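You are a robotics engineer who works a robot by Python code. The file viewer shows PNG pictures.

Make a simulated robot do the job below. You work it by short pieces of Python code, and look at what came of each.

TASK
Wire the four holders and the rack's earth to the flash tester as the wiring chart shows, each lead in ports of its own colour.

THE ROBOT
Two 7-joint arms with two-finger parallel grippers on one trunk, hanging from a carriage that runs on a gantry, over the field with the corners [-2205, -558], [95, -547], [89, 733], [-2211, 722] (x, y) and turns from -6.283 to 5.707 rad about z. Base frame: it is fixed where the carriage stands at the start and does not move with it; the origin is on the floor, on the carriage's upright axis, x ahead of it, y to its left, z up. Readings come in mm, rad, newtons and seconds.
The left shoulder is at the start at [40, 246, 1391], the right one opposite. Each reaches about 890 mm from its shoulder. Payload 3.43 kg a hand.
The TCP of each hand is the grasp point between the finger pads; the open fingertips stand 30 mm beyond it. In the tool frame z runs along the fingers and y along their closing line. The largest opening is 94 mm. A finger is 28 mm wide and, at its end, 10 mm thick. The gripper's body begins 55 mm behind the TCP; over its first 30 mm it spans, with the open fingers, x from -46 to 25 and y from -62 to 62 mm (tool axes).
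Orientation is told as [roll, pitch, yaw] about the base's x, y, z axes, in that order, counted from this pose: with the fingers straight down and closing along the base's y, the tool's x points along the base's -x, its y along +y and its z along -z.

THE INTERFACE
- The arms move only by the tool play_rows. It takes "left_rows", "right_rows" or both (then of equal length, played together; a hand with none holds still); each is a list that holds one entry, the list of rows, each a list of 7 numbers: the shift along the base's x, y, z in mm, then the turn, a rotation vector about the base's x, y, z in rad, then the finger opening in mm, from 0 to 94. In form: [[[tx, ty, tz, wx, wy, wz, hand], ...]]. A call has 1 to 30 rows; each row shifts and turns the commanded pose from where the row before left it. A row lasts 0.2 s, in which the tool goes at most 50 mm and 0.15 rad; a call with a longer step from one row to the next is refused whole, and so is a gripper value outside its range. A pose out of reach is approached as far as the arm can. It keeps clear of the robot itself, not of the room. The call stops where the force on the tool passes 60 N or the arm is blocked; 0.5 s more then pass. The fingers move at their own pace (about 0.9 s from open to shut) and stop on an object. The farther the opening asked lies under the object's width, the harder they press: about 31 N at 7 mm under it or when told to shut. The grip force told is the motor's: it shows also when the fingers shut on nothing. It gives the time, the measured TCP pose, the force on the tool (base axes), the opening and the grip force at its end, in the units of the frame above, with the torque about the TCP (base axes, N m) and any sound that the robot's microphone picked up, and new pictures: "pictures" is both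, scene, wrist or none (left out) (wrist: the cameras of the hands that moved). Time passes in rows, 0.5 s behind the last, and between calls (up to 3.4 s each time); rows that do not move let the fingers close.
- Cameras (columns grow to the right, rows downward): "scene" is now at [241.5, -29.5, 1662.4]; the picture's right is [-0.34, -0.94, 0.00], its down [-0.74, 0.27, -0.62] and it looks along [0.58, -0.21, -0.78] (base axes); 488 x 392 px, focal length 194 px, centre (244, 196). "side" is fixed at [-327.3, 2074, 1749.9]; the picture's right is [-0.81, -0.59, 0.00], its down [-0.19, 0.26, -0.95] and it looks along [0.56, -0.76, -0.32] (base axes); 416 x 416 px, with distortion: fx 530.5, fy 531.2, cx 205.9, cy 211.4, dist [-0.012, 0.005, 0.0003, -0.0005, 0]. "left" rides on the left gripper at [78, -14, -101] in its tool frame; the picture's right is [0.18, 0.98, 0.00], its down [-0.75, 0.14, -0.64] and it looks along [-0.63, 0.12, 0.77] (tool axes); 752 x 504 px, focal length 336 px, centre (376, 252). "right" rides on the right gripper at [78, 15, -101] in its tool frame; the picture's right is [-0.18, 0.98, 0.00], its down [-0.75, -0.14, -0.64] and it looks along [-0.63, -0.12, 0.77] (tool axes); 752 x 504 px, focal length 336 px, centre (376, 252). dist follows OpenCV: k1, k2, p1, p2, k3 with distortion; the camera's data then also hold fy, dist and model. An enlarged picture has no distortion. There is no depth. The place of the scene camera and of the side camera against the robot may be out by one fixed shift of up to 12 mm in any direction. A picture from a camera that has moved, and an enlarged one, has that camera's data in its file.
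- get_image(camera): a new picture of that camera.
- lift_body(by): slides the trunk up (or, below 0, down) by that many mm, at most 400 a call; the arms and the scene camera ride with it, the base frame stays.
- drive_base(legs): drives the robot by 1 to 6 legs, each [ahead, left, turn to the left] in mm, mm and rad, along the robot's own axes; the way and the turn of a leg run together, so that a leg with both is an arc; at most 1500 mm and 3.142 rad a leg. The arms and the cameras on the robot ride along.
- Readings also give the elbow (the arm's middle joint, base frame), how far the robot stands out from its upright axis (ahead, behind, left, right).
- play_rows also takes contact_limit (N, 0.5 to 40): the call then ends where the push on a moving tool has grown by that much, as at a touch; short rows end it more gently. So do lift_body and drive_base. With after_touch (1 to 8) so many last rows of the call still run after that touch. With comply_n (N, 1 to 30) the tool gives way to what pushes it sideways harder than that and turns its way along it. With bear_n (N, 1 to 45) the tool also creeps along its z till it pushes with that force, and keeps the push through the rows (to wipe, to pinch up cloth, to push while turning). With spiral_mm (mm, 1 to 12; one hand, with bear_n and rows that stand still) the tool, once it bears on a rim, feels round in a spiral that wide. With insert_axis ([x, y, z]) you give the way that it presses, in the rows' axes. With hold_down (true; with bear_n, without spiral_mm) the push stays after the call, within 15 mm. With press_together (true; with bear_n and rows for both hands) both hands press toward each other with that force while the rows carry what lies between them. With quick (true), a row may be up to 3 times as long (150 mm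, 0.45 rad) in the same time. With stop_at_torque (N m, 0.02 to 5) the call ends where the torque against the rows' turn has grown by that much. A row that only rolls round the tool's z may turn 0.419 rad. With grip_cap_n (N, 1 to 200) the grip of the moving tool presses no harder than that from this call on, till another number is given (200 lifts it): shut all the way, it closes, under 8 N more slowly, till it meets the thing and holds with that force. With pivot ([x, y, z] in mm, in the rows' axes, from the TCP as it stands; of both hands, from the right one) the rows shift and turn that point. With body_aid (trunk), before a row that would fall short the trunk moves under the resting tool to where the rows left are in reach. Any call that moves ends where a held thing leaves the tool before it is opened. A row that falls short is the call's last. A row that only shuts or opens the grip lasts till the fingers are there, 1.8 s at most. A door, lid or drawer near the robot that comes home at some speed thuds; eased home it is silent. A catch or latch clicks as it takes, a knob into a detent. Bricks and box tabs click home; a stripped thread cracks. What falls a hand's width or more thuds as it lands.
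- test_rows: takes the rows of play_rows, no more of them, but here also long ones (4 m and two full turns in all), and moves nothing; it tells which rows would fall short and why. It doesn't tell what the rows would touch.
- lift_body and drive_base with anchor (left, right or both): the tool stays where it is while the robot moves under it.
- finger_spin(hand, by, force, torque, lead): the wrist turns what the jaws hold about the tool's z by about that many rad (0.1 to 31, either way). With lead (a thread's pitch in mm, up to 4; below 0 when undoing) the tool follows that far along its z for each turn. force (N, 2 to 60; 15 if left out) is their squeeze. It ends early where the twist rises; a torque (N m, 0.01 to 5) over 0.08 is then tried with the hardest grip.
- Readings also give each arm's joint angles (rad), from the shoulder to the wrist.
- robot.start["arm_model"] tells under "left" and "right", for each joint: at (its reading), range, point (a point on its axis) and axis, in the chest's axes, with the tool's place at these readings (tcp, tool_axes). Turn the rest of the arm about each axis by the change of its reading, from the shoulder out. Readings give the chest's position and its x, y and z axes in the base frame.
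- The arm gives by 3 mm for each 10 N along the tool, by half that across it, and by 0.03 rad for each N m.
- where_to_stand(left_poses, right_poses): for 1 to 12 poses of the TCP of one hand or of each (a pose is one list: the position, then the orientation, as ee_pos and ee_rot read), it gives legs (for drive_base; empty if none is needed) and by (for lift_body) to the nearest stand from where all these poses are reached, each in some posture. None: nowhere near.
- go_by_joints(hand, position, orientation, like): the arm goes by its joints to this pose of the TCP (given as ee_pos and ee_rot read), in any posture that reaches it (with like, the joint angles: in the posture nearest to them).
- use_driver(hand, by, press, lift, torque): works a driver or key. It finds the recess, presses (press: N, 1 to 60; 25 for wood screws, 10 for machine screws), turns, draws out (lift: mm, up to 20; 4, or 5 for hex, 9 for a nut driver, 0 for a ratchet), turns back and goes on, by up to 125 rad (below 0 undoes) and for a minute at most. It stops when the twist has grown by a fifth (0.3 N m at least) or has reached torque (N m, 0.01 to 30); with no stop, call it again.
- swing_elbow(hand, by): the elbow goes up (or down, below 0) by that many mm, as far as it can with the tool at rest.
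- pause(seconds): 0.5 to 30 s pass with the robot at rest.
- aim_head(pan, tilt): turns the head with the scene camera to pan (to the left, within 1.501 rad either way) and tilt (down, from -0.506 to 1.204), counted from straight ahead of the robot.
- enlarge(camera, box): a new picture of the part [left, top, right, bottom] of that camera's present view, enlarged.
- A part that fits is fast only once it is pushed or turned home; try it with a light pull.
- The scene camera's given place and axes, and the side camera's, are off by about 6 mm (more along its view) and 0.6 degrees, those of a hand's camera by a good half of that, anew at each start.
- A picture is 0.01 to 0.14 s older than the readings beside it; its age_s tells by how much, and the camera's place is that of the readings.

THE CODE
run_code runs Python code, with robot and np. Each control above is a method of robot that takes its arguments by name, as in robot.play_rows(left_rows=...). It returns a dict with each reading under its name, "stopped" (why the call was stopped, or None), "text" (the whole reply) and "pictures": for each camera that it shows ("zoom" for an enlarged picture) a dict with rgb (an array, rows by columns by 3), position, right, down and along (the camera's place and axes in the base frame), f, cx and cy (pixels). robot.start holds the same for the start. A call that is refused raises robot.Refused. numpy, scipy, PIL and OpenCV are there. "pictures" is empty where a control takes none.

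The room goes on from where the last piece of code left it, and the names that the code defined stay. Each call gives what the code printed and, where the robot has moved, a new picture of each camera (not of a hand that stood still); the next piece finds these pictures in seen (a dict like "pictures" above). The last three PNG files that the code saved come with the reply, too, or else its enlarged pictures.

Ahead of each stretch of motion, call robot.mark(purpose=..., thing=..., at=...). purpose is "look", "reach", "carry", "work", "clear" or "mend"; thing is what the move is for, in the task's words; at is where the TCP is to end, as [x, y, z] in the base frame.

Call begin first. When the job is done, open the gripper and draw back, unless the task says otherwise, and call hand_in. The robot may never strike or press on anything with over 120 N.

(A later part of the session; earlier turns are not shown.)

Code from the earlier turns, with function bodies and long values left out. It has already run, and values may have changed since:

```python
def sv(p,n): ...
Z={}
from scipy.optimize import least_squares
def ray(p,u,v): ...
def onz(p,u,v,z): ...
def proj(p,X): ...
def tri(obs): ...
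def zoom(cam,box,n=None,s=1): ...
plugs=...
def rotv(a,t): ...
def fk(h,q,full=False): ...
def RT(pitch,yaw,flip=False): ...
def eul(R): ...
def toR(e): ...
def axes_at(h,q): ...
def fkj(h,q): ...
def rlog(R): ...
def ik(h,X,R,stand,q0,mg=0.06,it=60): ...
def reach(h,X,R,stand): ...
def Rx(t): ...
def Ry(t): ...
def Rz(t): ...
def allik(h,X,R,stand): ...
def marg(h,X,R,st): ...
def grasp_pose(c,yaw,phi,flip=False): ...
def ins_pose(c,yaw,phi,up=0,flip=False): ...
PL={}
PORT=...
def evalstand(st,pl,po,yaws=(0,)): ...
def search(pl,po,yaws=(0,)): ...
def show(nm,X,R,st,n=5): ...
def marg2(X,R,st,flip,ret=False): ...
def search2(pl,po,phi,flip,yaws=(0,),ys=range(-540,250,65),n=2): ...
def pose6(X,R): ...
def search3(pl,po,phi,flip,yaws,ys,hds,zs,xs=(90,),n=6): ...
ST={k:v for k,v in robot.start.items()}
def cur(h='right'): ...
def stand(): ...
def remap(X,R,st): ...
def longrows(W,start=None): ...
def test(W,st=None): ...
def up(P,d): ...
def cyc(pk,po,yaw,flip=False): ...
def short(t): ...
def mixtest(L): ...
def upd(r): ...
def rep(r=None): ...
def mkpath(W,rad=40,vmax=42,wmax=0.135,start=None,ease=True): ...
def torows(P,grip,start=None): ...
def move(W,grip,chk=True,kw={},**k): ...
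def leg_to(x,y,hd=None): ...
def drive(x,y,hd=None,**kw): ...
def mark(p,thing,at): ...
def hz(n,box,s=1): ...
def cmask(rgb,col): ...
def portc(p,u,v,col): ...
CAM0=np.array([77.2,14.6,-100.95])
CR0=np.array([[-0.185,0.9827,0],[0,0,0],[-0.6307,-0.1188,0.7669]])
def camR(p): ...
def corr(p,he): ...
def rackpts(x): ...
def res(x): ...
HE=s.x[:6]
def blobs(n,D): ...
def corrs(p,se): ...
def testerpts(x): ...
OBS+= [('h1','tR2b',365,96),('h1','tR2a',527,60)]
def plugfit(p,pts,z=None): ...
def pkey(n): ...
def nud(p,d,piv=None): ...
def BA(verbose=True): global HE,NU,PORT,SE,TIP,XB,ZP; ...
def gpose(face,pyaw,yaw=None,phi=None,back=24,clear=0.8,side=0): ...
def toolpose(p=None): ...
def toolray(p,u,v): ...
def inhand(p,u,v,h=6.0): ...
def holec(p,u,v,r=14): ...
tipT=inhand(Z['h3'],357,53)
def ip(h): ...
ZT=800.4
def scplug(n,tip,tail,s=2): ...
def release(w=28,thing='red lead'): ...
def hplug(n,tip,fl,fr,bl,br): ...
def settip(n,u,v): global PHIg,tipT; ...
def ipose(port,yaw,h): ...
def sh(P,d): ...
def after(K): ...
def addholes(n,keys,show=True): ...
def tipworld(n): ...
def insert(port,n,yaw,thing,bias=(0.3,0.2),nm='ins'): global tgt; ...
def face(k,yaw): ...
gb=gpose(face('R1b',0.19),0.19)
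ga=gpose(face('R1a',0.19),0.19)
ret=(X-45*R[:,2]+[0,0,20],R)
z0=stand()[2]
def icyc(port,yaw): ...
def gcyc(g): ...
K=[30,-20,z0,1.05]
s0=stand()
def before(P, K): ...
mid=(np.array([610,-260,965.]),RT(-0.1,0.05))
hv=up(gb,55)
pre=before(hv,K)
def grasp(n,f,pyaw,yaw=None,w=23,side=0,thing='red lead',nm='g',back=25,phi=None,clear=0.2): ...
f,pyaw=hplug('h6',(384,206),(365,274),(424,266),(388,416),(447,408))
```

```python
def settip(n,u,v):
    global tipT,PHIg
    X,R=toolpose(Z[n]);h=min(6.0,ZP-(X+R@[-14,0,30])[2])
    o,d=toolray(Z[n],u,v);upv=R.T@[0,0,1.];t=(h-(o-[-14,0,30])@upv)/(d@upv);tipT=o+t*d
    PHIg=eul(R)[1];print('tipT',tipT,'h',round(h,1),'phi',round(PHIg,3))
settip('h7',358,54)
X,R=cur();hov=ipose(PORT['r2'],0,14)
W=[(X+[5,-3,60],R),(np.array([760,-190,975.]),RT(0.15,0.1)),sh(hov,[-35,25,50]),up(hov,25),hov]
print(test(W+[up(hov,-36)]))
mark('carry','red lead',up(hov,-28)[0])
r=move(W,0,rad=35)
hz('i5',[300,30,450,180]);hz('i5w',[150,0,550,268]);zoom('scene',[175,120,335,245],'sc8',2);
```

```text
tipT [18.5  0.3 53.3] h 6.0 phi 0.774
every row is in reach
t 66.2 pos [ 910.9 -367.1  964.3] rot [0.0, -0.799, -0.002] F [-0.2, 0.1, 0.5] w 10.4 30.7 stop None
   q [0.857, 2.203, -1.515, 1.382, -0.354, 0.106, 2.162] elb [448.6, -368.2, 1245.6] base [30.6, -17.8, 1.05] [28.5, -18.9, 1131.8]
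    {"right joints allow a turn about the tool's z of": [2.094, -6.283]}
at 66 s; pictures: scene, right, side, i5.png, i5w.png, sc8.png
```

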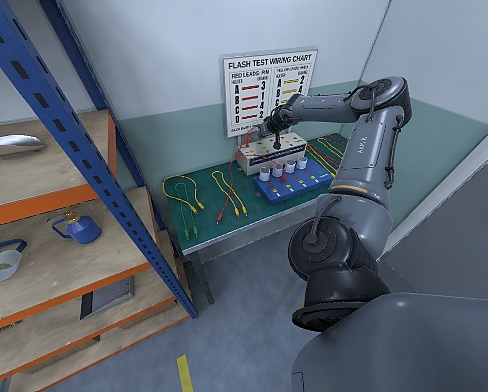

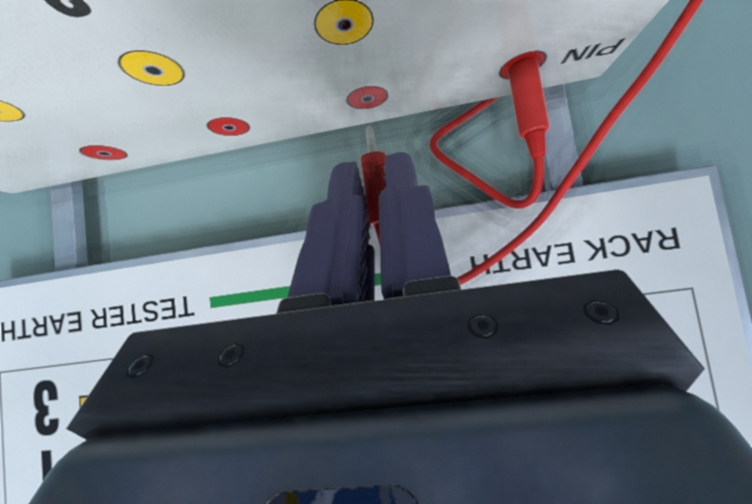

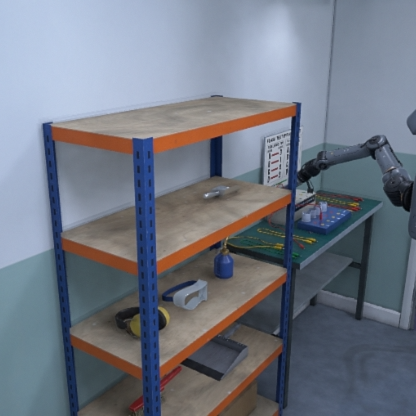

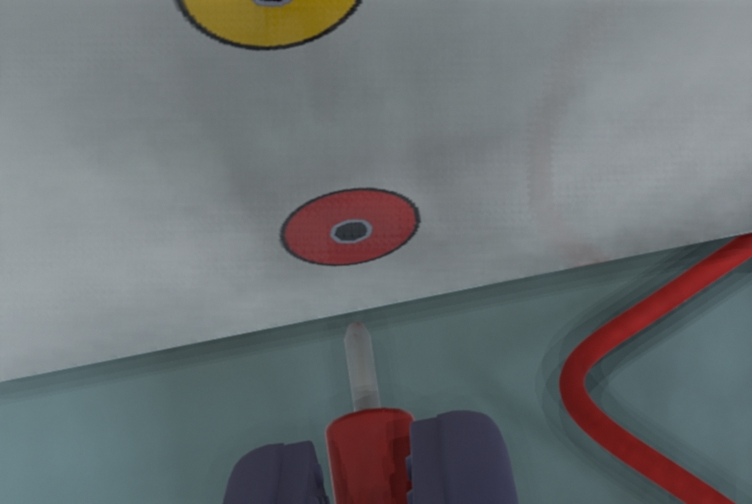

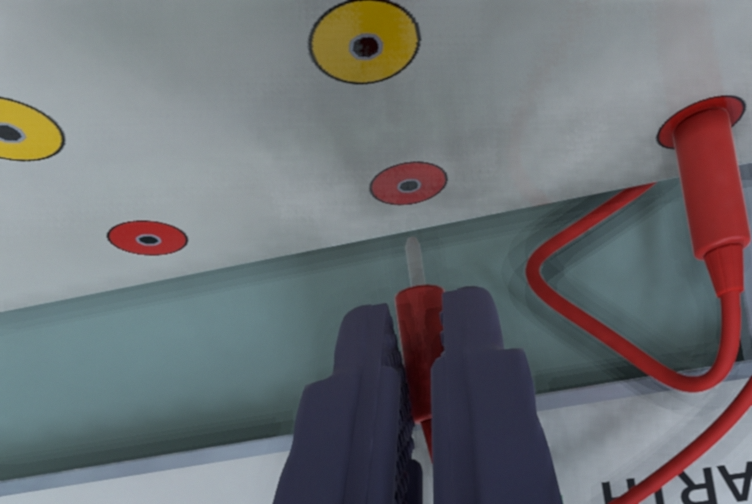

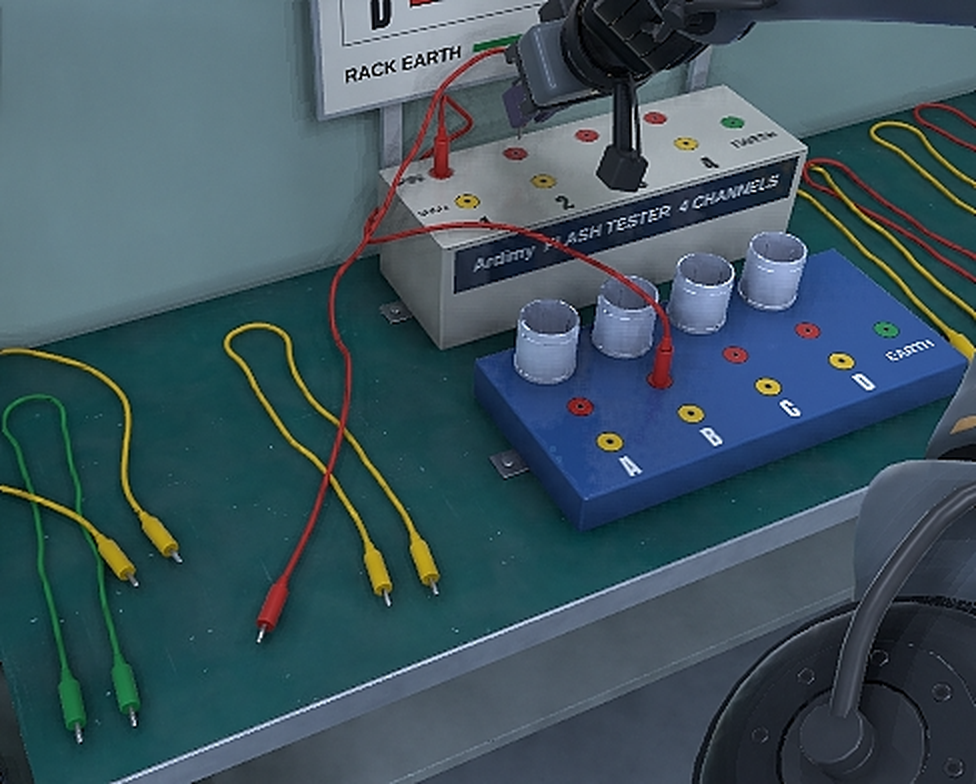

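```python
addholes('i5w',['r2','y2','r3']);addholes('i5',['r2'])
s=BA(False);print(HE,PORT['r2'],PORT['r2']-tipworld('i5'),PORT['r2']-tipworld('i5w'))
d=PORT['r2']-tipworld('i5')
if np.linalg.norm(d[:2])<3: r=insert('r2','i5',0,'red lead');zoom('scene',[175,160,275,240],'sc9',2)
```

```text
i5w r2 [408.8 184.8] off mm [0.6 0.6]
i5w y2 [365.4  45.3] off mm [0.8 1. ]
i5w r3 [148.5 239. ] off mm [1.2 0.5]
i5 r2 [350.7 229.5] off mm [0.7 0.7]
[-6.5 -1.6  2.9 -2.  -2.1  5.4] [ 937.5 -366.4  899.3] [  1.7   0.6 -13.9] [  1.7   0.6 -13.9]
t 70.8 pos [ 913.6 -366.2  935. ] rot [0.009, -0.81, 0.0] F [0.1, 1.0, 1.8] w 10.5 30.7 stop stopped in row 19 (right hand): the force on the tool changed by as much as was asked; the commanded pose now lies on the row's line, as far along as the tool got
   q [0.901, 2.166, -1.595, 1.368, -0.295, 0.08, 2.155] elb [455.0, -367.9, 1234.6] base [30.7, -17.8, 1.05] [29.7, -18.9, 1131.1]
    {"right joints allow a turn about the tool's z of": [2.094, -6.283], 'heard': 'snap', 'stopped in row 19 (right hand)': "the force on the tool changed by as much as was asked; the commanded pose now lies on the row's line, as far along as the tool got"}
tip-port [  1.3   0.6 -15.1] heard snap
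at 71 s; pictures: scene, right, side, ins.png, sc9.png
```

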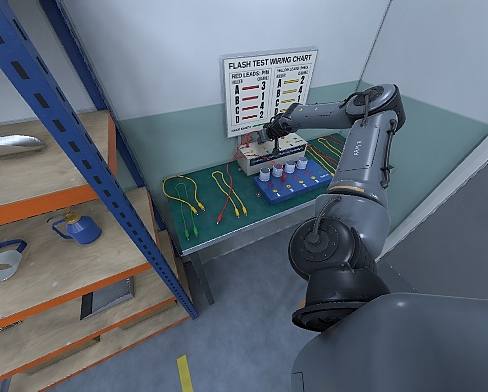

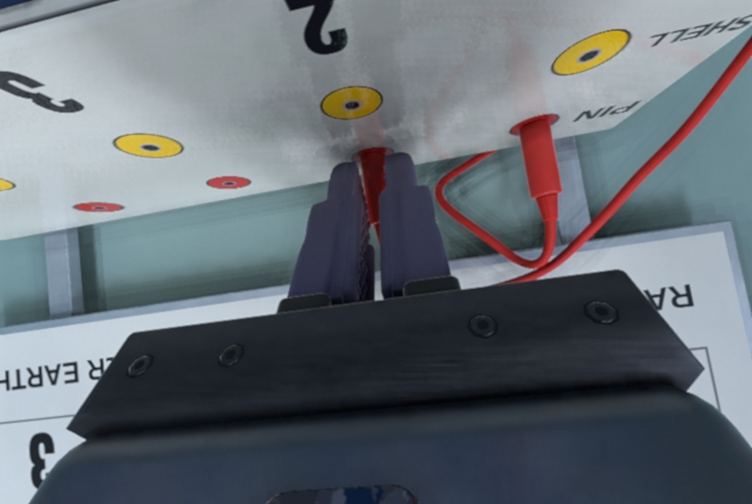

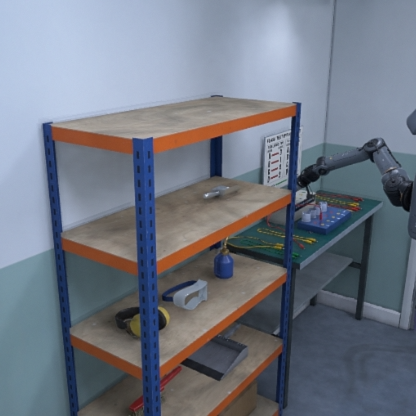

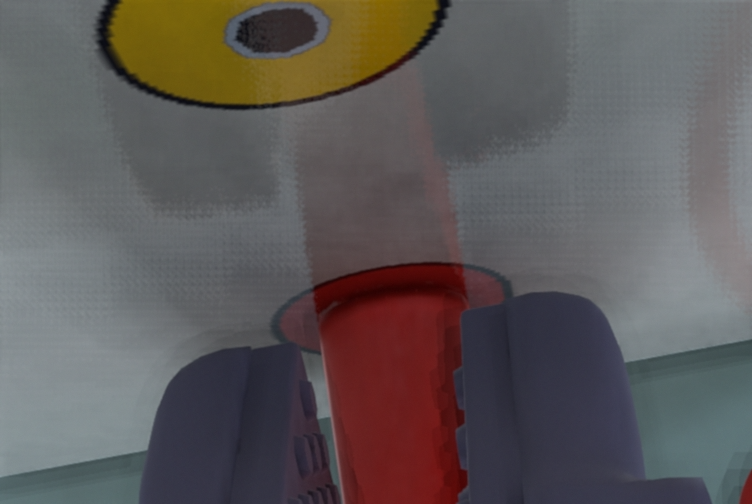

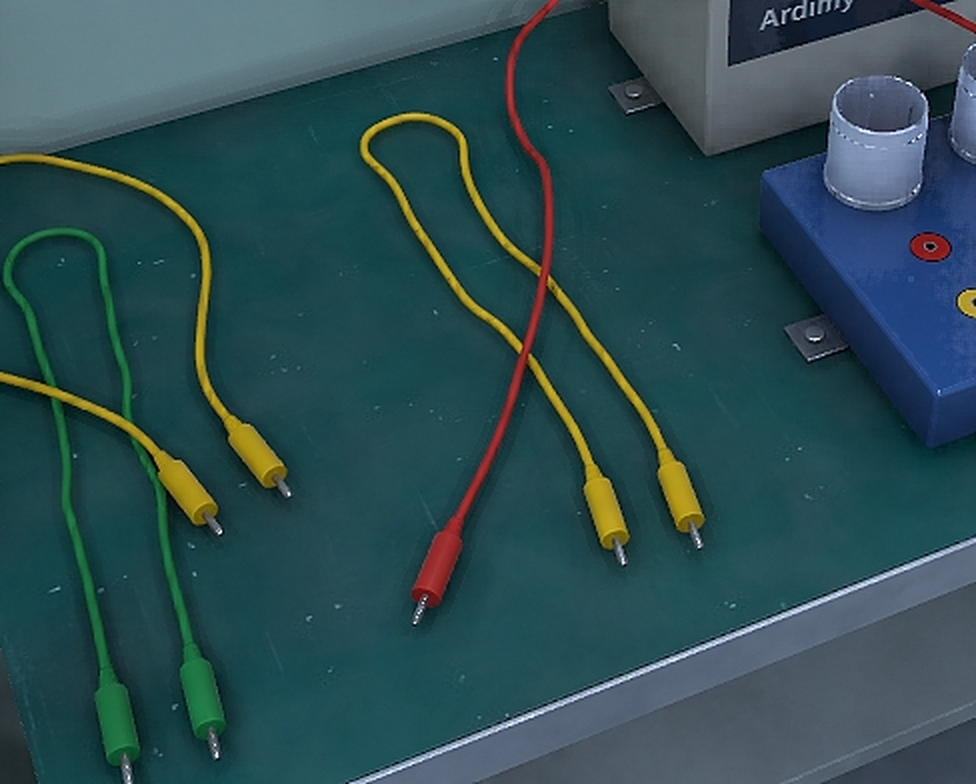

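```python
f,pyaw=scplug('sc9',(415,625),(450,533));print(f,pyaw)
g=gpose(f,pyaw,back=25)
X,R=cur()
W=[(X-50*R[:,2]+[0,0,25],R),(np.array([770,-220,1010.]),RT(0.0,-0.25)),up(g,100),up(g,35)]
t=test(W+[g]);print(t)
if 'every' in t:
    release();mark('reach','red lead',g[0])
    r=move(W,28,rad=30)
    hz('h8',[270,100,490,270])
```

```text
[641.5 -31.3 806.5] -0.654275175336237
every row is in reach
t 75.5 pos [670.  -53.1 866.2] rot [0.003, 0.766, -0.65] F [0.0, -0.5, 1.0] w 28.4 0.1 stop None
   q [0.543, 1.751, -0.946, 1.445, -1.297, 0.963, 2.997] elb [554.3, -277.4, 1175.5] base [30.6, -17.8, 1.05] [29.0, -19.3, 1134.7]
    {"right joints allow a turn about the tool's z of": [0.0, -6.283]}
at 75 s; pictures: scene, right, side, h8.png
```

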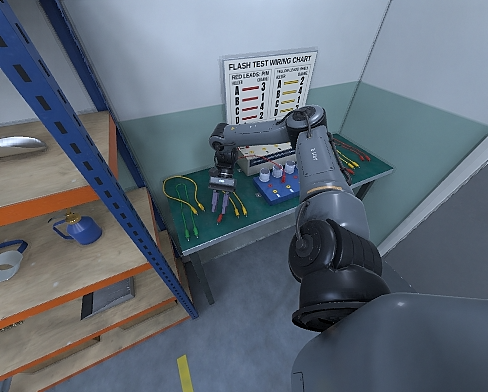

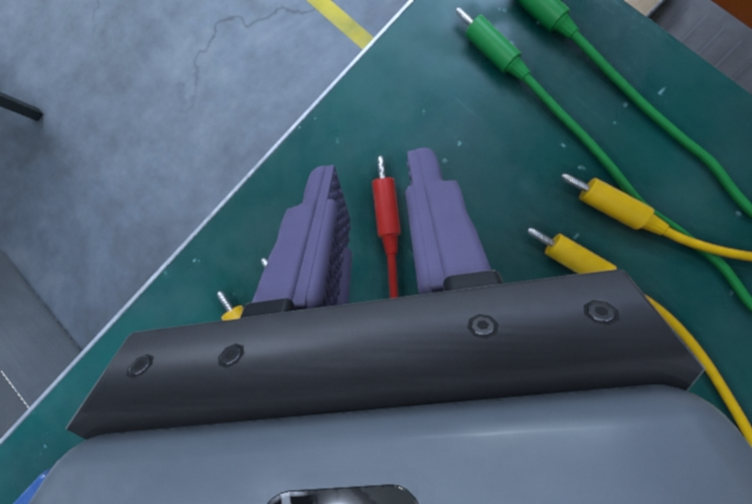

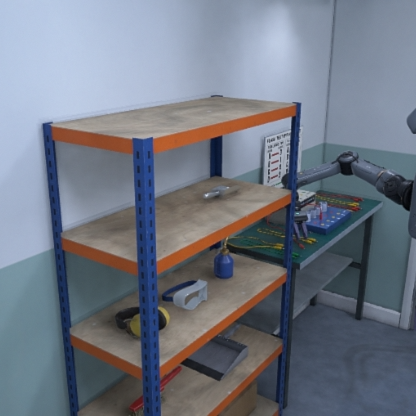

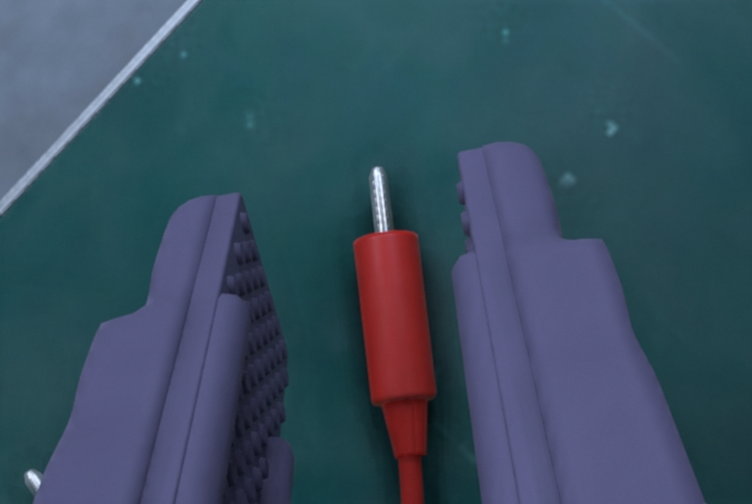

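```python
f,pyaw=hplug('h8',(377,166),(354,241),(418,235),(371,402),(436,397))
g=gpose(f,pyaw,-0.63,back=25);t=test([g]);print(t)
if 'every' in t: grasp('h8',f,pyaw,-0.63,w=26,nm='h9',clear=0.5)
```

```text
pin 13.7 body 30.2 dia 11.9 yaw -0.680 [642.2 -30.2 806.5]
every row is in reach
t 77.4 pos [670.2 -52.4 832.9] rot [0.003, 0.768, -0.631] F [1.0, 0.1, 0.4] w 26.5 0.0 stop None
   q [0.508, 1.688, -0.963, 1.393, -1.271, 0.939, 2.957] elb [561.1, -269.2, 1156.7] base [30.6, -17.8, 1.05] [28.9, -19.3, 1134.7]
    {"right joints allow a turn about the tool's z of": [0.0, -6.283]}
corner [661.6 -46.  801.6]
t 78.4 pos [670.3 -52.4 832.9] rot [0.003, 0.768, -0.631] F [0.3, -0.5, 0.0] w 10.7 31.3 stop None
   q [0.508, 1.688, -0.963, 1.393, -1.271, 0.939, 2.958] elb [561.1, -269.2, 1156.7] base [30.6, -17.8, 1.05] [29.0, -19.3, 1134.7]
    {'left_mean force': [0.28, 0.03, -0.14], 'right_mean force': [-0.14, -0.05, 0.07], "right joints allow a turn about the tool's z of": [0.0, -6.283]}
corner [661.1 -46.1 801.9]
at 78 s; pictures: scene, right, side, h9.png
```

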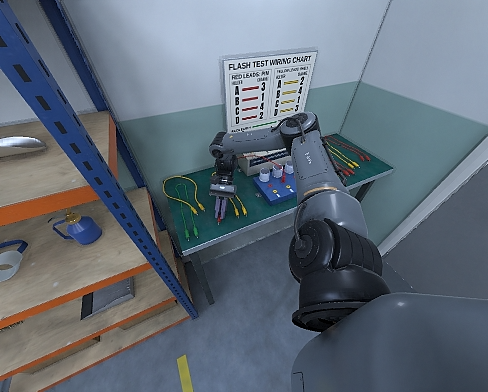

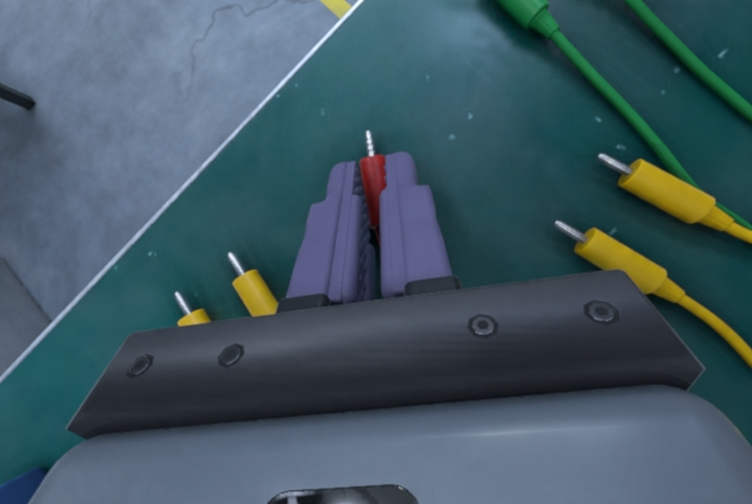

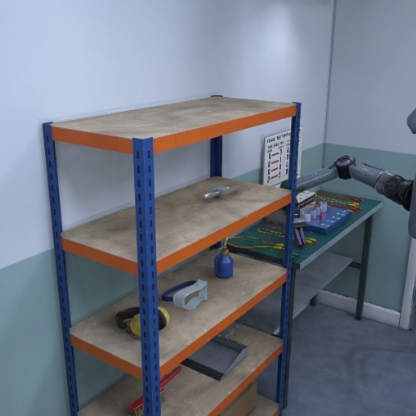

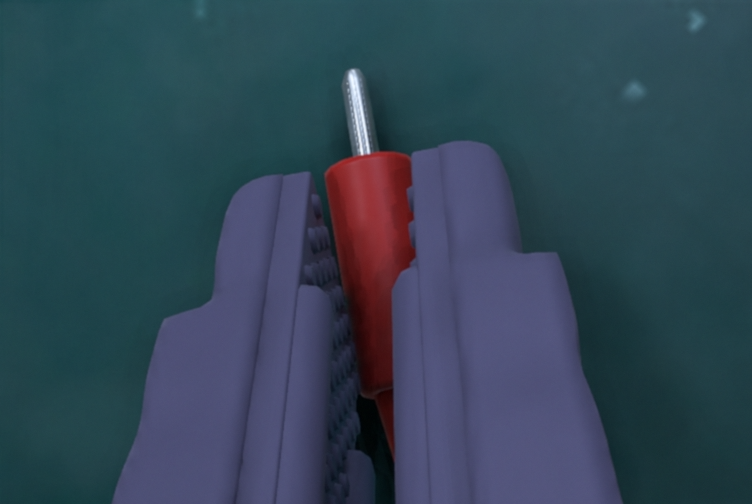

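```python
settip('h9',353,68)
X,R=cur();hov=ipose(PORT['rD'],0,14);z0=stand()[2]
K2=[-50,-70,z0,0.68];pre=before(sh(hov,[-15,15,105]),K2)
W=[(X+[5,-3,70],R),(np.array([760,-100,965.]),RT(0.1,-0.15)),pre]
t=mixtest([(p,stand()) for p in W]+[(p,K2) for p in [hov,up(hov,-36),sh(hov,[-32,0,20])]]);print(pre[0],t)
if t=='ok':
    mark('carry','red lead',up(hov,-28)[0])
    r=move(W,0,rad=35)
    r=drive(K2[0],K2[1],K2[3])
    r=move([up(hov,25),hov],0,rad=15,vmax=30)
    hz('i6',[300,30,450,180]);hz('i6w',[150,0,550,268]);zoom('scene',[165,110,295,215],'sc10',2)
```

```text
tipT [16.8 -0.7 53.3] h 4.6 phi 0.768
[ 848.6 -149.8 1003.1] ok
t 82.3 pos [ 848.3 -150.4 1003.5] rot [-0.004, -0.806, 0.372] F [0.3, 0.0, -0.6] w 10.6 31.4 stop None
   q [0.695, 2.299, -1.185, 1.854, -0.387, -0.005, 2.178] elb [438.4, -346.8, 1297.7] base [30.6, -17.8, 1.05] [29.2, -18.6, 1133.1]
    {"right joints allow a turn about the tool's z of": [1.047, -5.585]}
t 84.1 pos [ 663.2 -491.3 1003.4] rot [-0.003, -0.799, 0.001] F [-0.2, 0.6, -0.7] w 10.6 30.6 stop None
   q [0.695, 2.299, -1.185, 1.854, -0.389, -0.005, 2.18] elb [212.5, -526.6, 1296.0] base [-53.0, -71.1, 0.678] [-53.2, -70.4, 1132.3]
t 85.5 pos [ 682.8 -502.1  897.9] rot [-0.004, -0.802, -0.001] F [0.6, 0.7, 0.7] w 10.6 30.9 stop None
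   q [0.712, 2.096, -1.4, 1.733, -0.202, -0.105, 2.096] elb [255.9, -535.4, 1243.2] base [-53.3, -71.2, 0.678] [-52.9, -70.3, 1132.4]
    {"right joints allow a turn about the tool's z of": [1.047, -6.109]}
at 86 s; pictures: scene, right, left, side, i6.png, i6w.png, sc10.png
```

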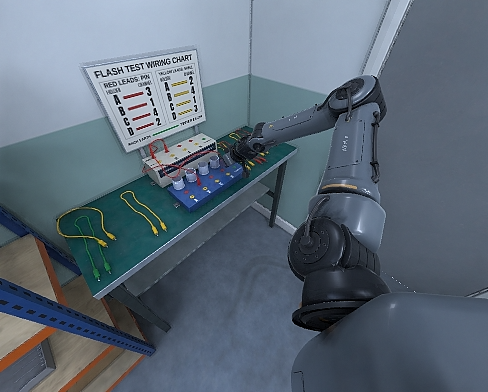

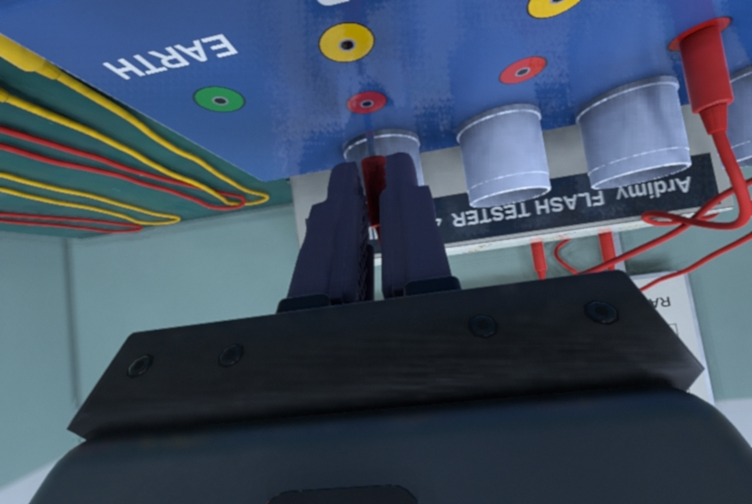

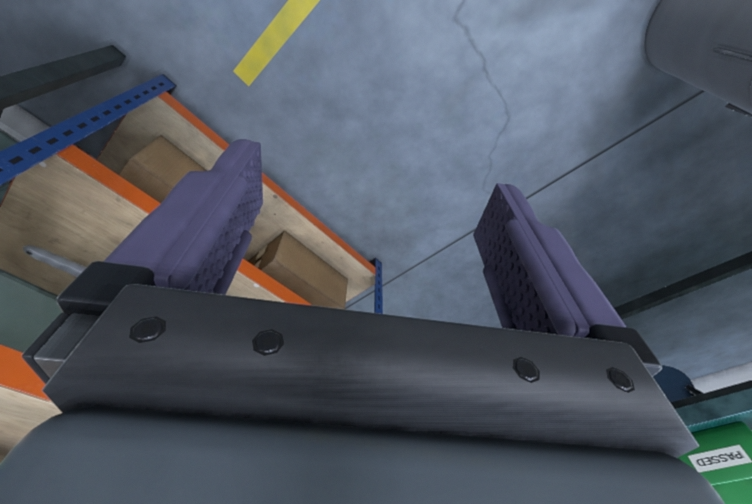

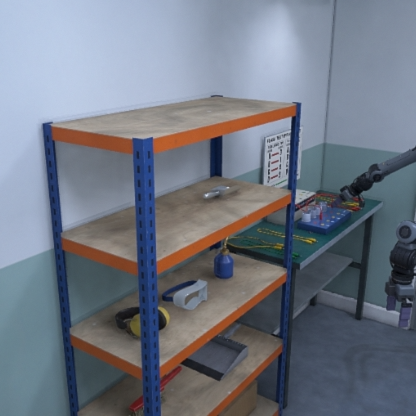

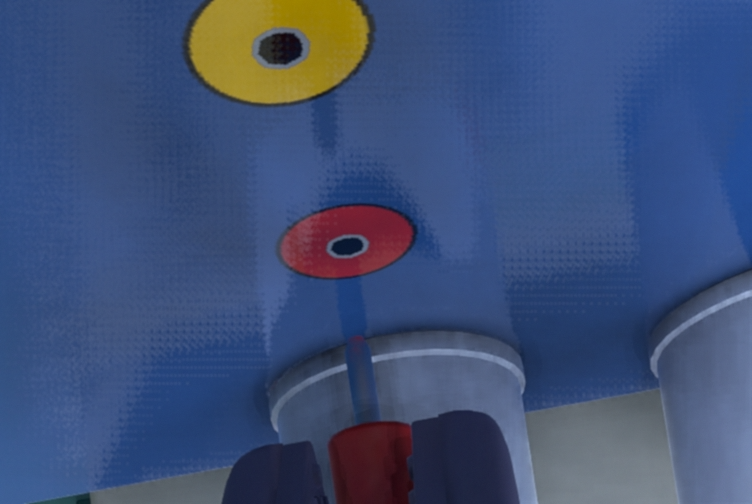

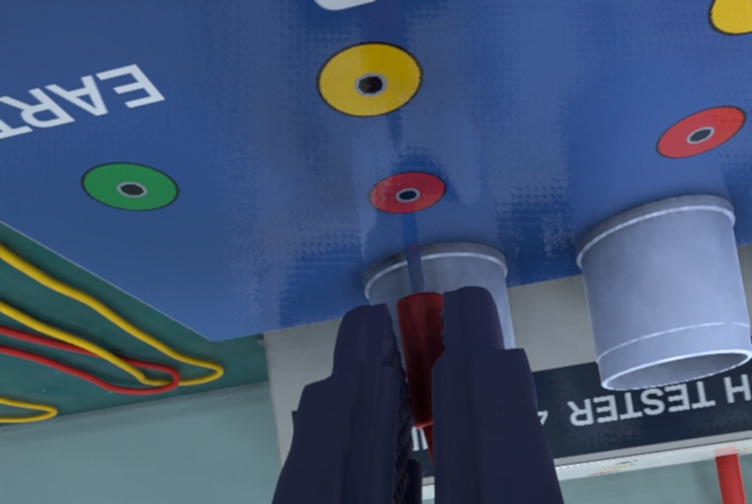

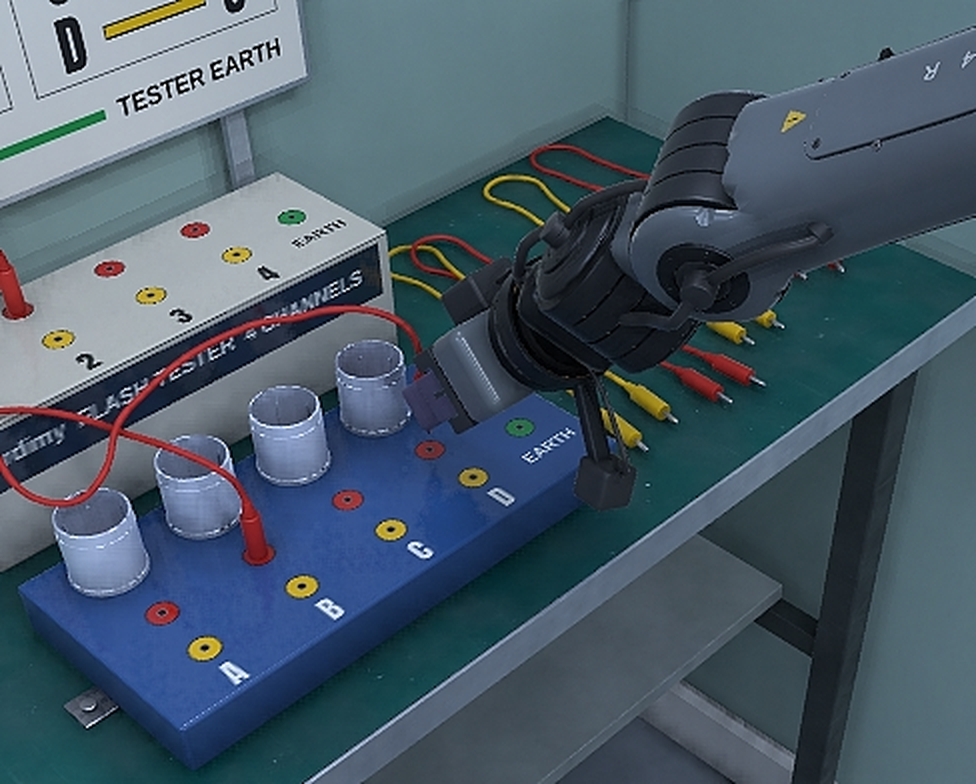

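```python
def retip(n,u,v):
    global tipT
    o,d=toolray(Z[n],u,v);upv=RT(PHIg,0).T@[0,0,1.];t=((tipT-o)@upv)/(d@upv);new=o+t*d;print('tip shift',np.round(new-tipT,2).tolist());tipT=new
def align(port,n,keys,manual={}):
    n0=len(OBS);addholes(n,keys);ob=OBS[n0:]+[(n,k,*v) for k,v in manual.items()];del OBS[n0:]
    p0=corr(Z[n],HE)
    def f(nu):
        p=nud(p0,nu);return np.r_[np.concatenate([(proj(p,PORT[k])-[u,v])*np.linalg.norm(PORT[k]-p['position'])/p['f']/0.2 for _,k,u,v in ob]),nu/[.7,.7,.6,2,2,2]]
    s=least_squares(f,np.zeros(6),loss='soft_l1');NU[n]=s.x;d=PORT[port]-tipworld(n);print('nu',s.x,'res',s.fun[:-6]*0.2,'d',d);return d
retip('i6',358,337)
d=align('rD','i6w',['rD','yD','gE','rC'])
if np.linalg.norm(d[:2])<3: r=insert('rD','i6w',0,'red lead',bias=(0,0));zoom('scene',[130,110,260,215],'sc11',2)
```

```text
tip shift [-0.11, 0.66, -0.11]
i6w rD [407.9 194. ] off mm [1.3 1.2]
i6w yD [370.1  83.1] off mm [1.2 1.2]
i6w gE [131.5 188.5] off mm [1.1 1.3]
i6w rC [700.2 133.7] off mm [1.6 1.2]
nu [ 0.1 -0.8 -1.2 -0.3  0.8 -1. ] res [-0.1 -0.   0.  -0.   0.  -0.  -0.   0. ] d [  0.2   0.4 -12.8]
t 89.6 pos [ 683.6 -502.7  868.2] rot [0.011, -0.829, -0.011] F [-4.5, 2.8, 16.8] w 10.6 30.7 stop None
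   q [0.719, 2.047, -1.484, 1.712, -0.101, -0.141, 2.082] elb [267.6, -535.7, 1231.1] base [-53.3, -71.2, 0.678] [-51.2, -71.8, 1132.8]
    {"right joints allow a turn about the tool's z of": [1.047, -5.934], 'heard': 'snap'}
tip-port [  1.9  -0.5 -16.1] heard snap
at 90 s; pictures: scene, right, side, ins.png, sc11.png
```

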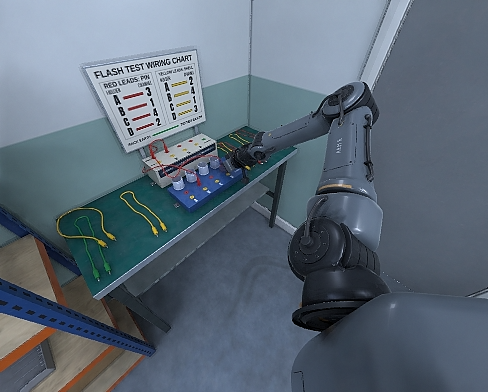

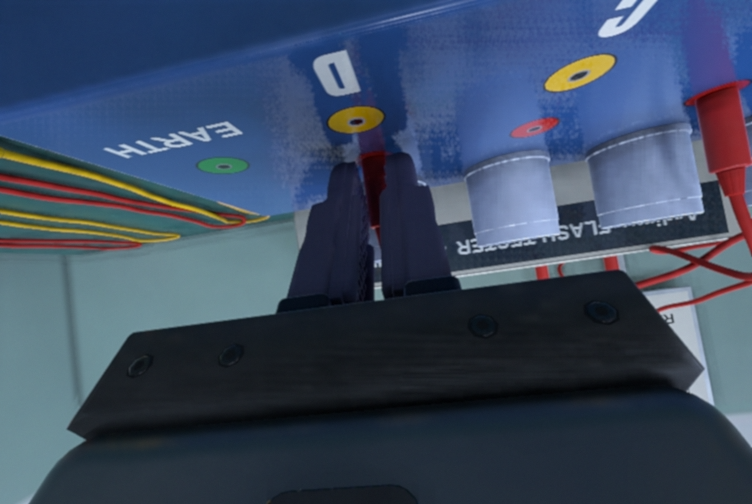

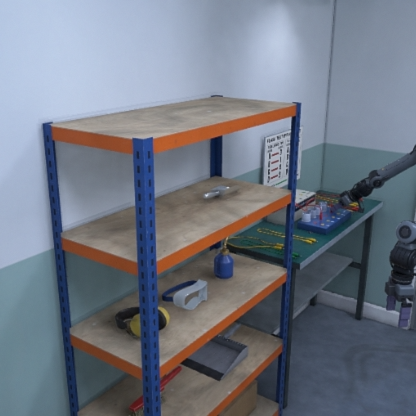

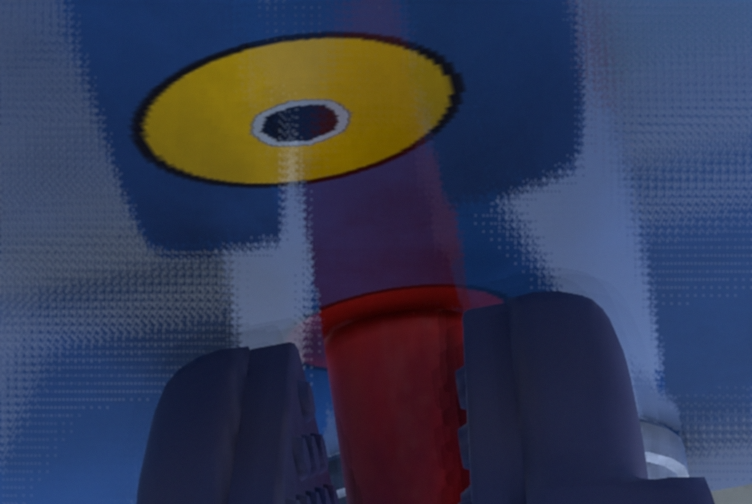

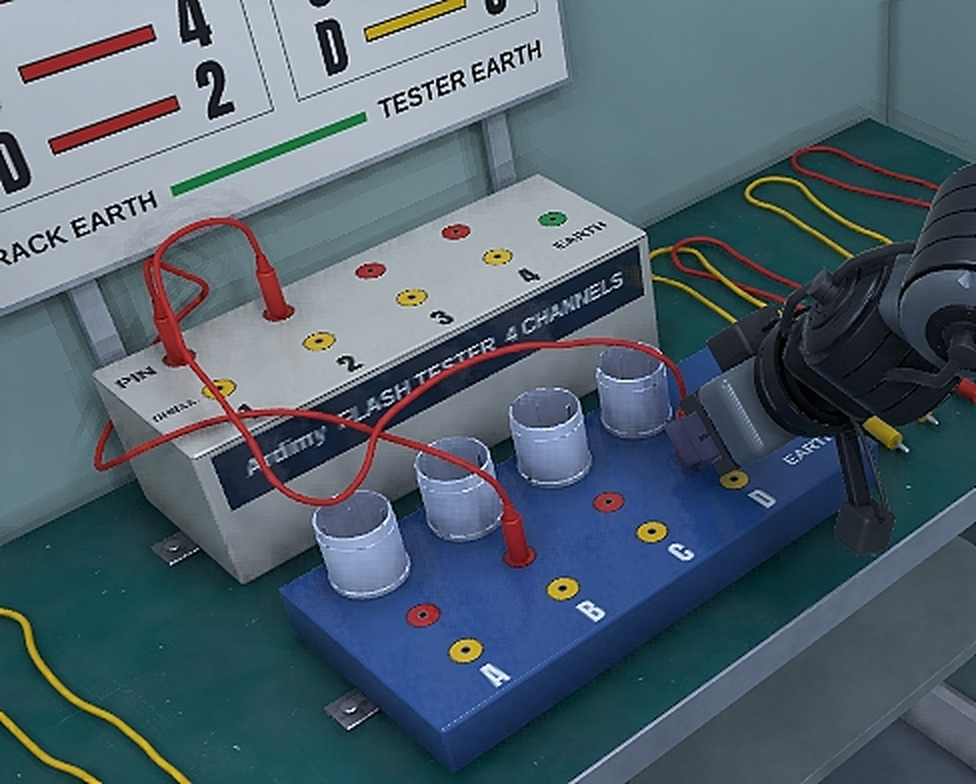

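```python
p=robot.get_image(camera='right')['pictures']['right'];print(proj(corr(p,HE),[880,-690,803]))
hz('x1',[170,180,290,260])
zoom('scene',[208,130,248,162],'x2',2)
zoom('side',[318,192,358,222],'x3',2);
```

```text
[211.5 214.5]
at 90 s; pictures: x1.png, x2.png, x3.png
```

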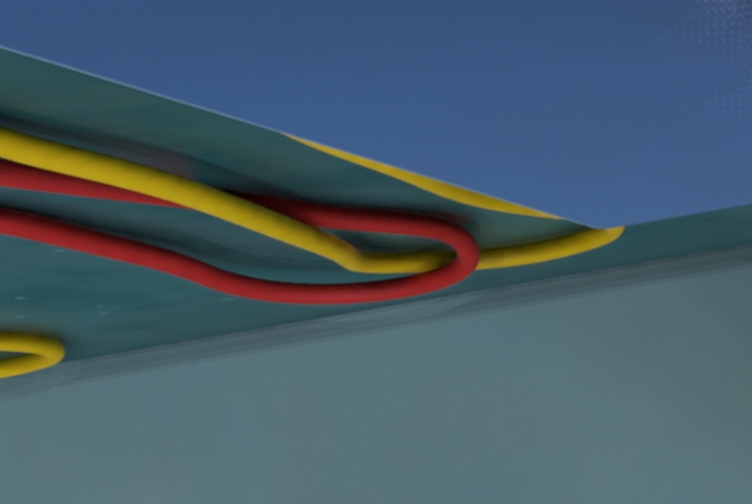

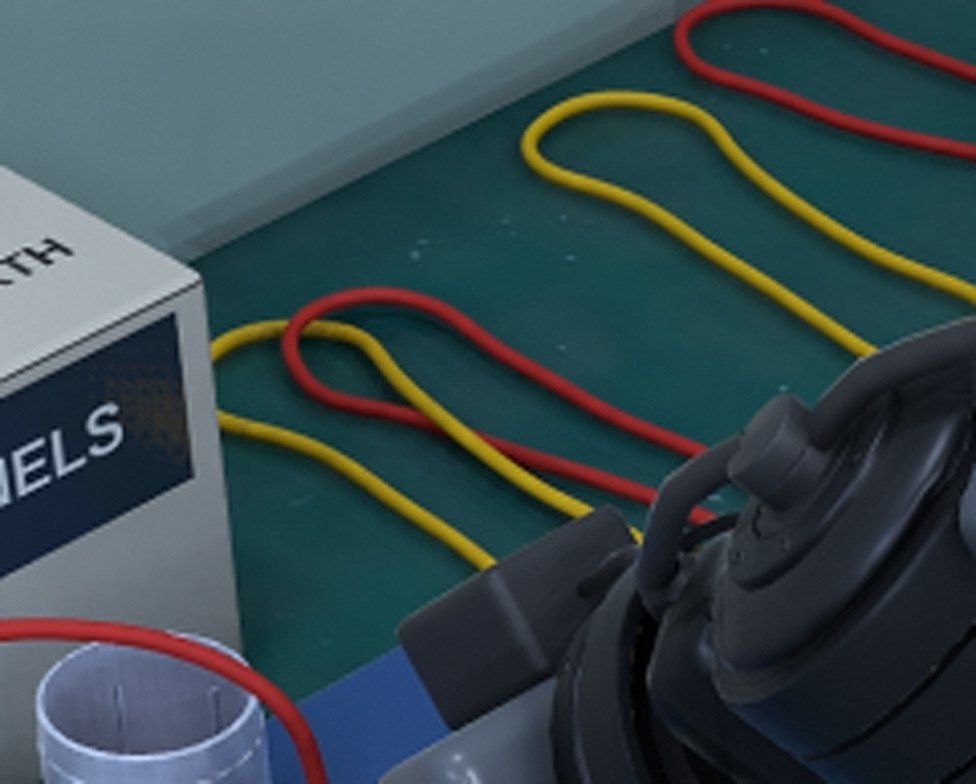

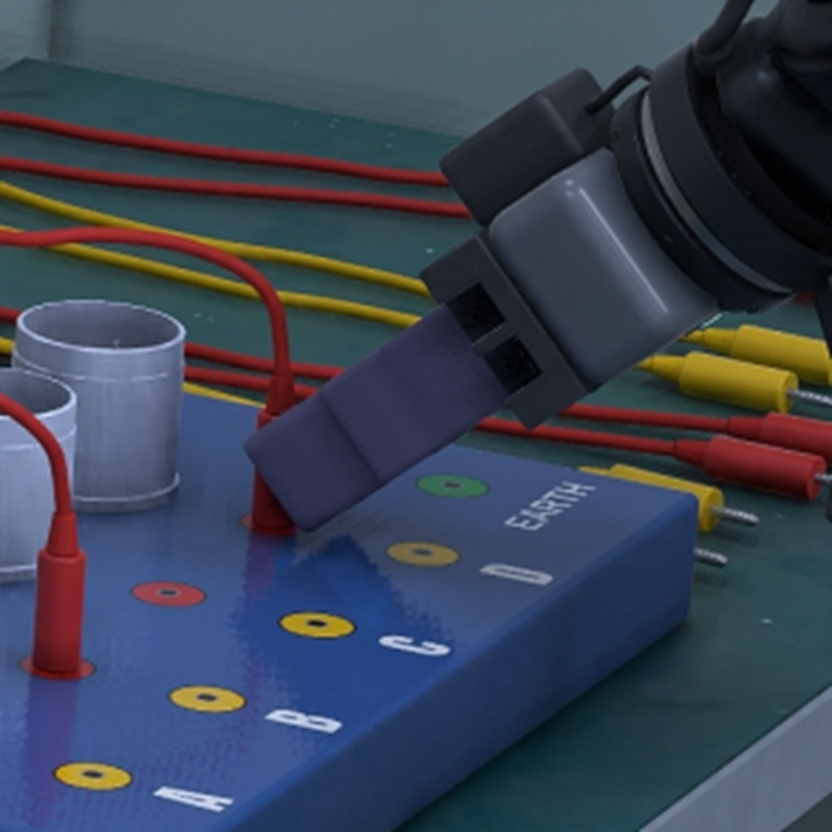

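```python
for k,(n,a,b) in plugs.items():
    if n=='R':
        q=corrs(Z['R'],SE);A=onz(q,a[0]/2,a[1]/2,ZP);B=onz(q,b[0]/2,b[1]/2,ZP);y=np.arctan2(*(B-A)[1::-1]);PL[k]=(A+13.5*np.array([np.cos(y),np.sin(y),0]),y);print(k,PL[k][0],round(y,2))
q=corrs(Z['sc11'],SE);q0=corrs(Z['R'],SE)
print('table corner',onz(q,869/2,118/2,ZT),onz(q0,513/2,93/2,ZT))
o1,d1=ray(q,886/2,60/2);o2,d2=ray(q0,560/2,60/2);t=np.linalg.solve(np.c_[d1[:2],-d2[:2]],(o2-o1)[:2]);print('wall corner',o1+t[0]*d1)
X,R=cur();ret=(X-45*R[:,2]+[0,0,25],RT(-0.8,0));z0=stand()[2];s0=stand()
def G_(k,**kw): return gpose(PL[k][0],PL[k][1],back=25,**kw)
for K in ([60,-380,z0,0.9],[80,-330,z0,0.9],[30,-420,z0,1.0],[90,-380,z0,0.75],[60,-300,z0,1.0]):
    print(K,mixtest([(ret,s0)]+[(p,K) for p in gcyc(G_('R3b'))+icyc('r4',0)+gcyc(G_('Y3a'))+icyc('y4',0)+gcyc(G_('R3a'))]))
```

```text
Y3a [ 647.1 -630.4  806.5] -0.2
Y3b [ 653.1 -667.   806.5] -0.18
R3a [ 640.6 -709.3  806.5] -0.08
R3b [ 636.6 -740.5  806.5] -0.02
Y4a [ 673.9 -775.5  806.5] -0.11
Y4b [ 671.3 -808.5  806.5] -0.11
R4a [ 698.6 -877.8  806.5] -0.47
R4b [ 684.5 -906.   806.5] -0.47
table corner [ 991.2 -973.2  800.4] [ 990.3 -971.7  800.4]
wall corner [ 967.7 -968.5  862.9]
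[60, -380, 1132.8, 0.9] ok
[80, -330, 1132.8, 0.9] ok
[30, -420, 1132.8, 1.0] ok
[90, -380, 1132.8, 0.75] ok
[60, -300, 1132.8, 1.0] ok
at 90 s; pictures: scene, side
```

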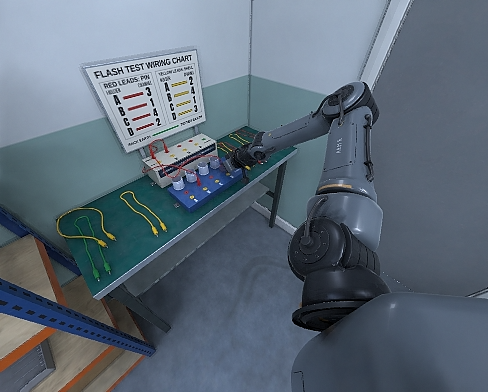

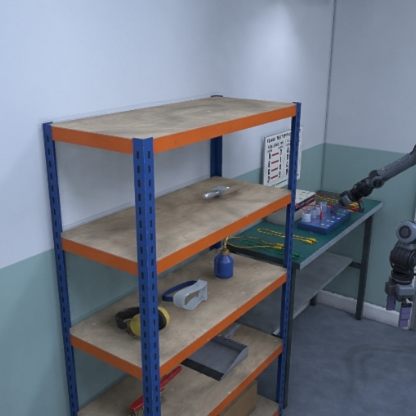

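```python
def release(w=28,thing='red lead'):
    X,R=cur();mark('clear',thing,X);F=ST['right_contact_force'];rows=[]
    if F[2]>6: rows.append([0,0,float(min(7,F[2]*0.38)),0,0,0,0])
    rows.append([0,0,0,0,0,0,w]);r=upd(robot.play_rows(right_rows=[rows]));return r
K=[60,-340,z0,0.9];gb=G_('R3b');hv=up(gb,55);pre=before(hv,K)
release();X,R=cur();print(X,ST['right_contact_force']);ret=(X-45*R[:,2]+[0,0,22],R)
mid=(np.array([570,-545,945.]),RT(-0.1,-0.1))
t=mixtest([(p,stand()) for p in (ret,mid,pre)]+[(gb,K)]);print(t)
if t=='ok':
    mark('reach','red lead',gb[0])
    r=move([ret,mid,pre],25,rad=35)
    r=drive(K[0],K[1],K[3])
    hz('h10',[270,100,490,270])
```

```text
[ 683.5 -503.5  866.5] [0.2, 0.2, 0.1]
ok
t 93.9 pos [ 458.3 -598.2  889.1] rot [0.01, 0.775, -0.241] F [1.5, 0.9, 0.9] w 24.8 0.0 stop None
   q [-0.89, 2.08, -0.871, 1.079, -0.92, 1.525, 1.824] elb [424.0, -400.0, 1211.7] base [-53.3, -71.2, 0.678] [-51.1, -70.5, 1132.8]
    {"right joints allow a turn about the tool's z of": [1.571, -6.109]}
t 96.0 pos [ 672.8 -736.6  888. ] rot [0.01, 0.774, -0.018] F [0.2, -0.2, 0.2] w 24.8 0.1 stop None
   q [-0.887, 2.08, -0.871, 1.082, -0.922, 1.524, 1.824] elb [597.8, -550.1, 1206.9] base [58.7, -336.6, 0.904] [58.8, -336.2, 1131.5]
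at 96 s; pictures: scene, right, left, side, h10.png
```

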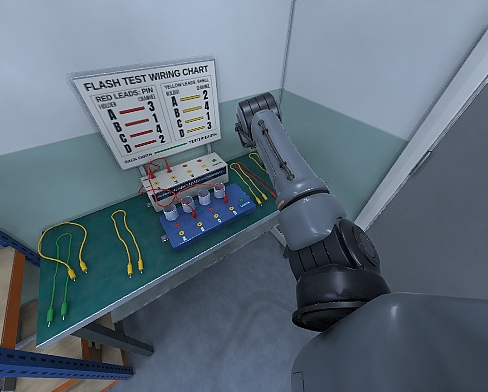

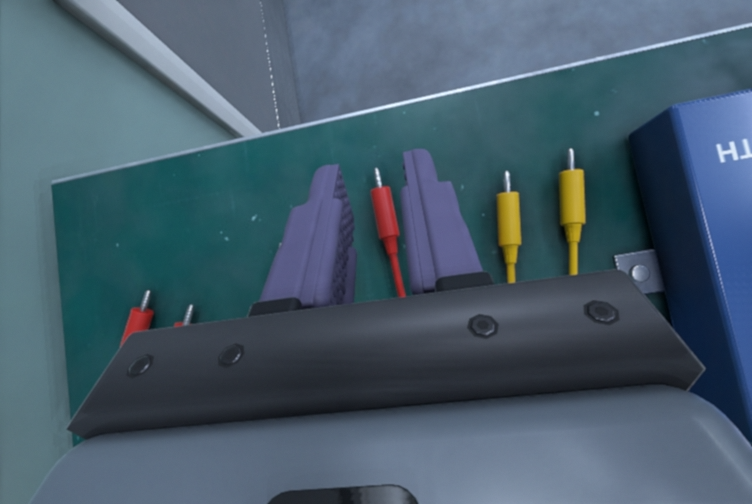

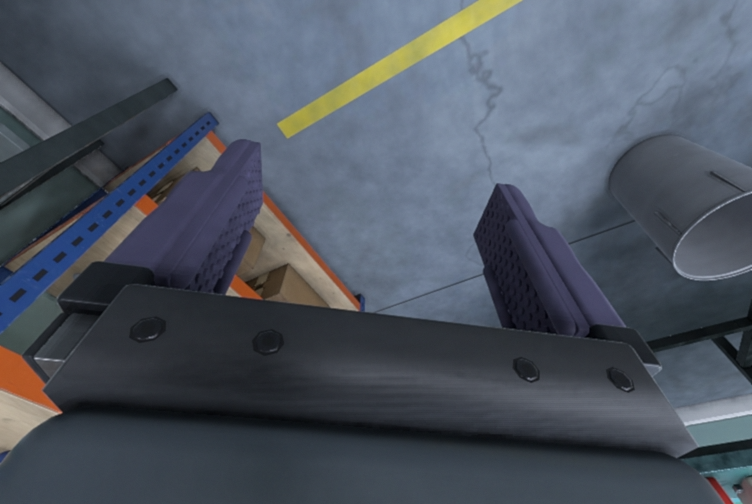

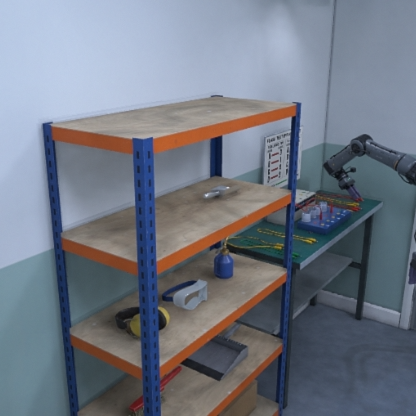

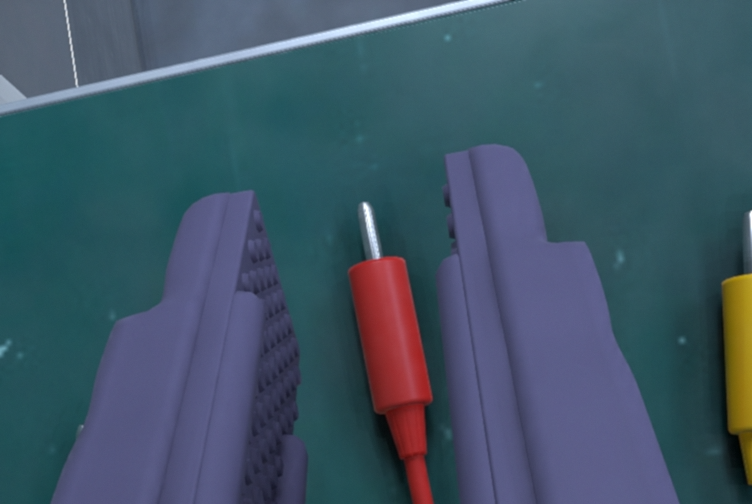

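```python
f,pyaw=hplug('h10',(364,202),(348,270),(405,261),(376,411),(433,401))
grasp('h10',f,pyaw,w=22,nm='h11',clear=0.3);
```

```text
pin 13.7 body 29.7 dia 11.9 yaw 0.030 [ 636.  -739.1  806.5]
t 98.8 pos [ 672.2 -740.7  833.4] rot [-0.004, 0.764, 0.026] F [0.5, -0.7, 0.7] w 21.2 0.0 stop None
   q [-1.005, 2.007, -0.693, 1.049, -0.867, 1.405, 1.902] elb [601.4, -563.4, 1182.5] base [59.1, -337.1, 0.904] [61.2, -338.0, 1133.5]
    {"right joints allow a turn about the tool's z of": [1.396, -6.283]}
corner [ 661.6 -741.1  802.1]
t 99.5 pos [ 672.2 -740.7  833.3] rot [-0.004, 0.764, 0.026] F [-0.4, 0.2, 0.1] w 10.4 31.3 stop None
   q [-1.005, 2.005, -0.693, 1.049, -0.867, 1.405, 1.902] elb [601.4, -563.4, 1182.5] base [59.1, -337.1, 0.904] [61.1, -337.9, 1133.5]
    {'left_mean force': [-0.11, -0.08, 0.16], 'right_mean force': [-0.23, -0.02, -0.34], "right joints allow a turn about the tool's z of": [1.396, -6.283]}
corner [ 662.4 -740.9  801.7]
at 100 s; pictures: scene, right, side, h11.png
```

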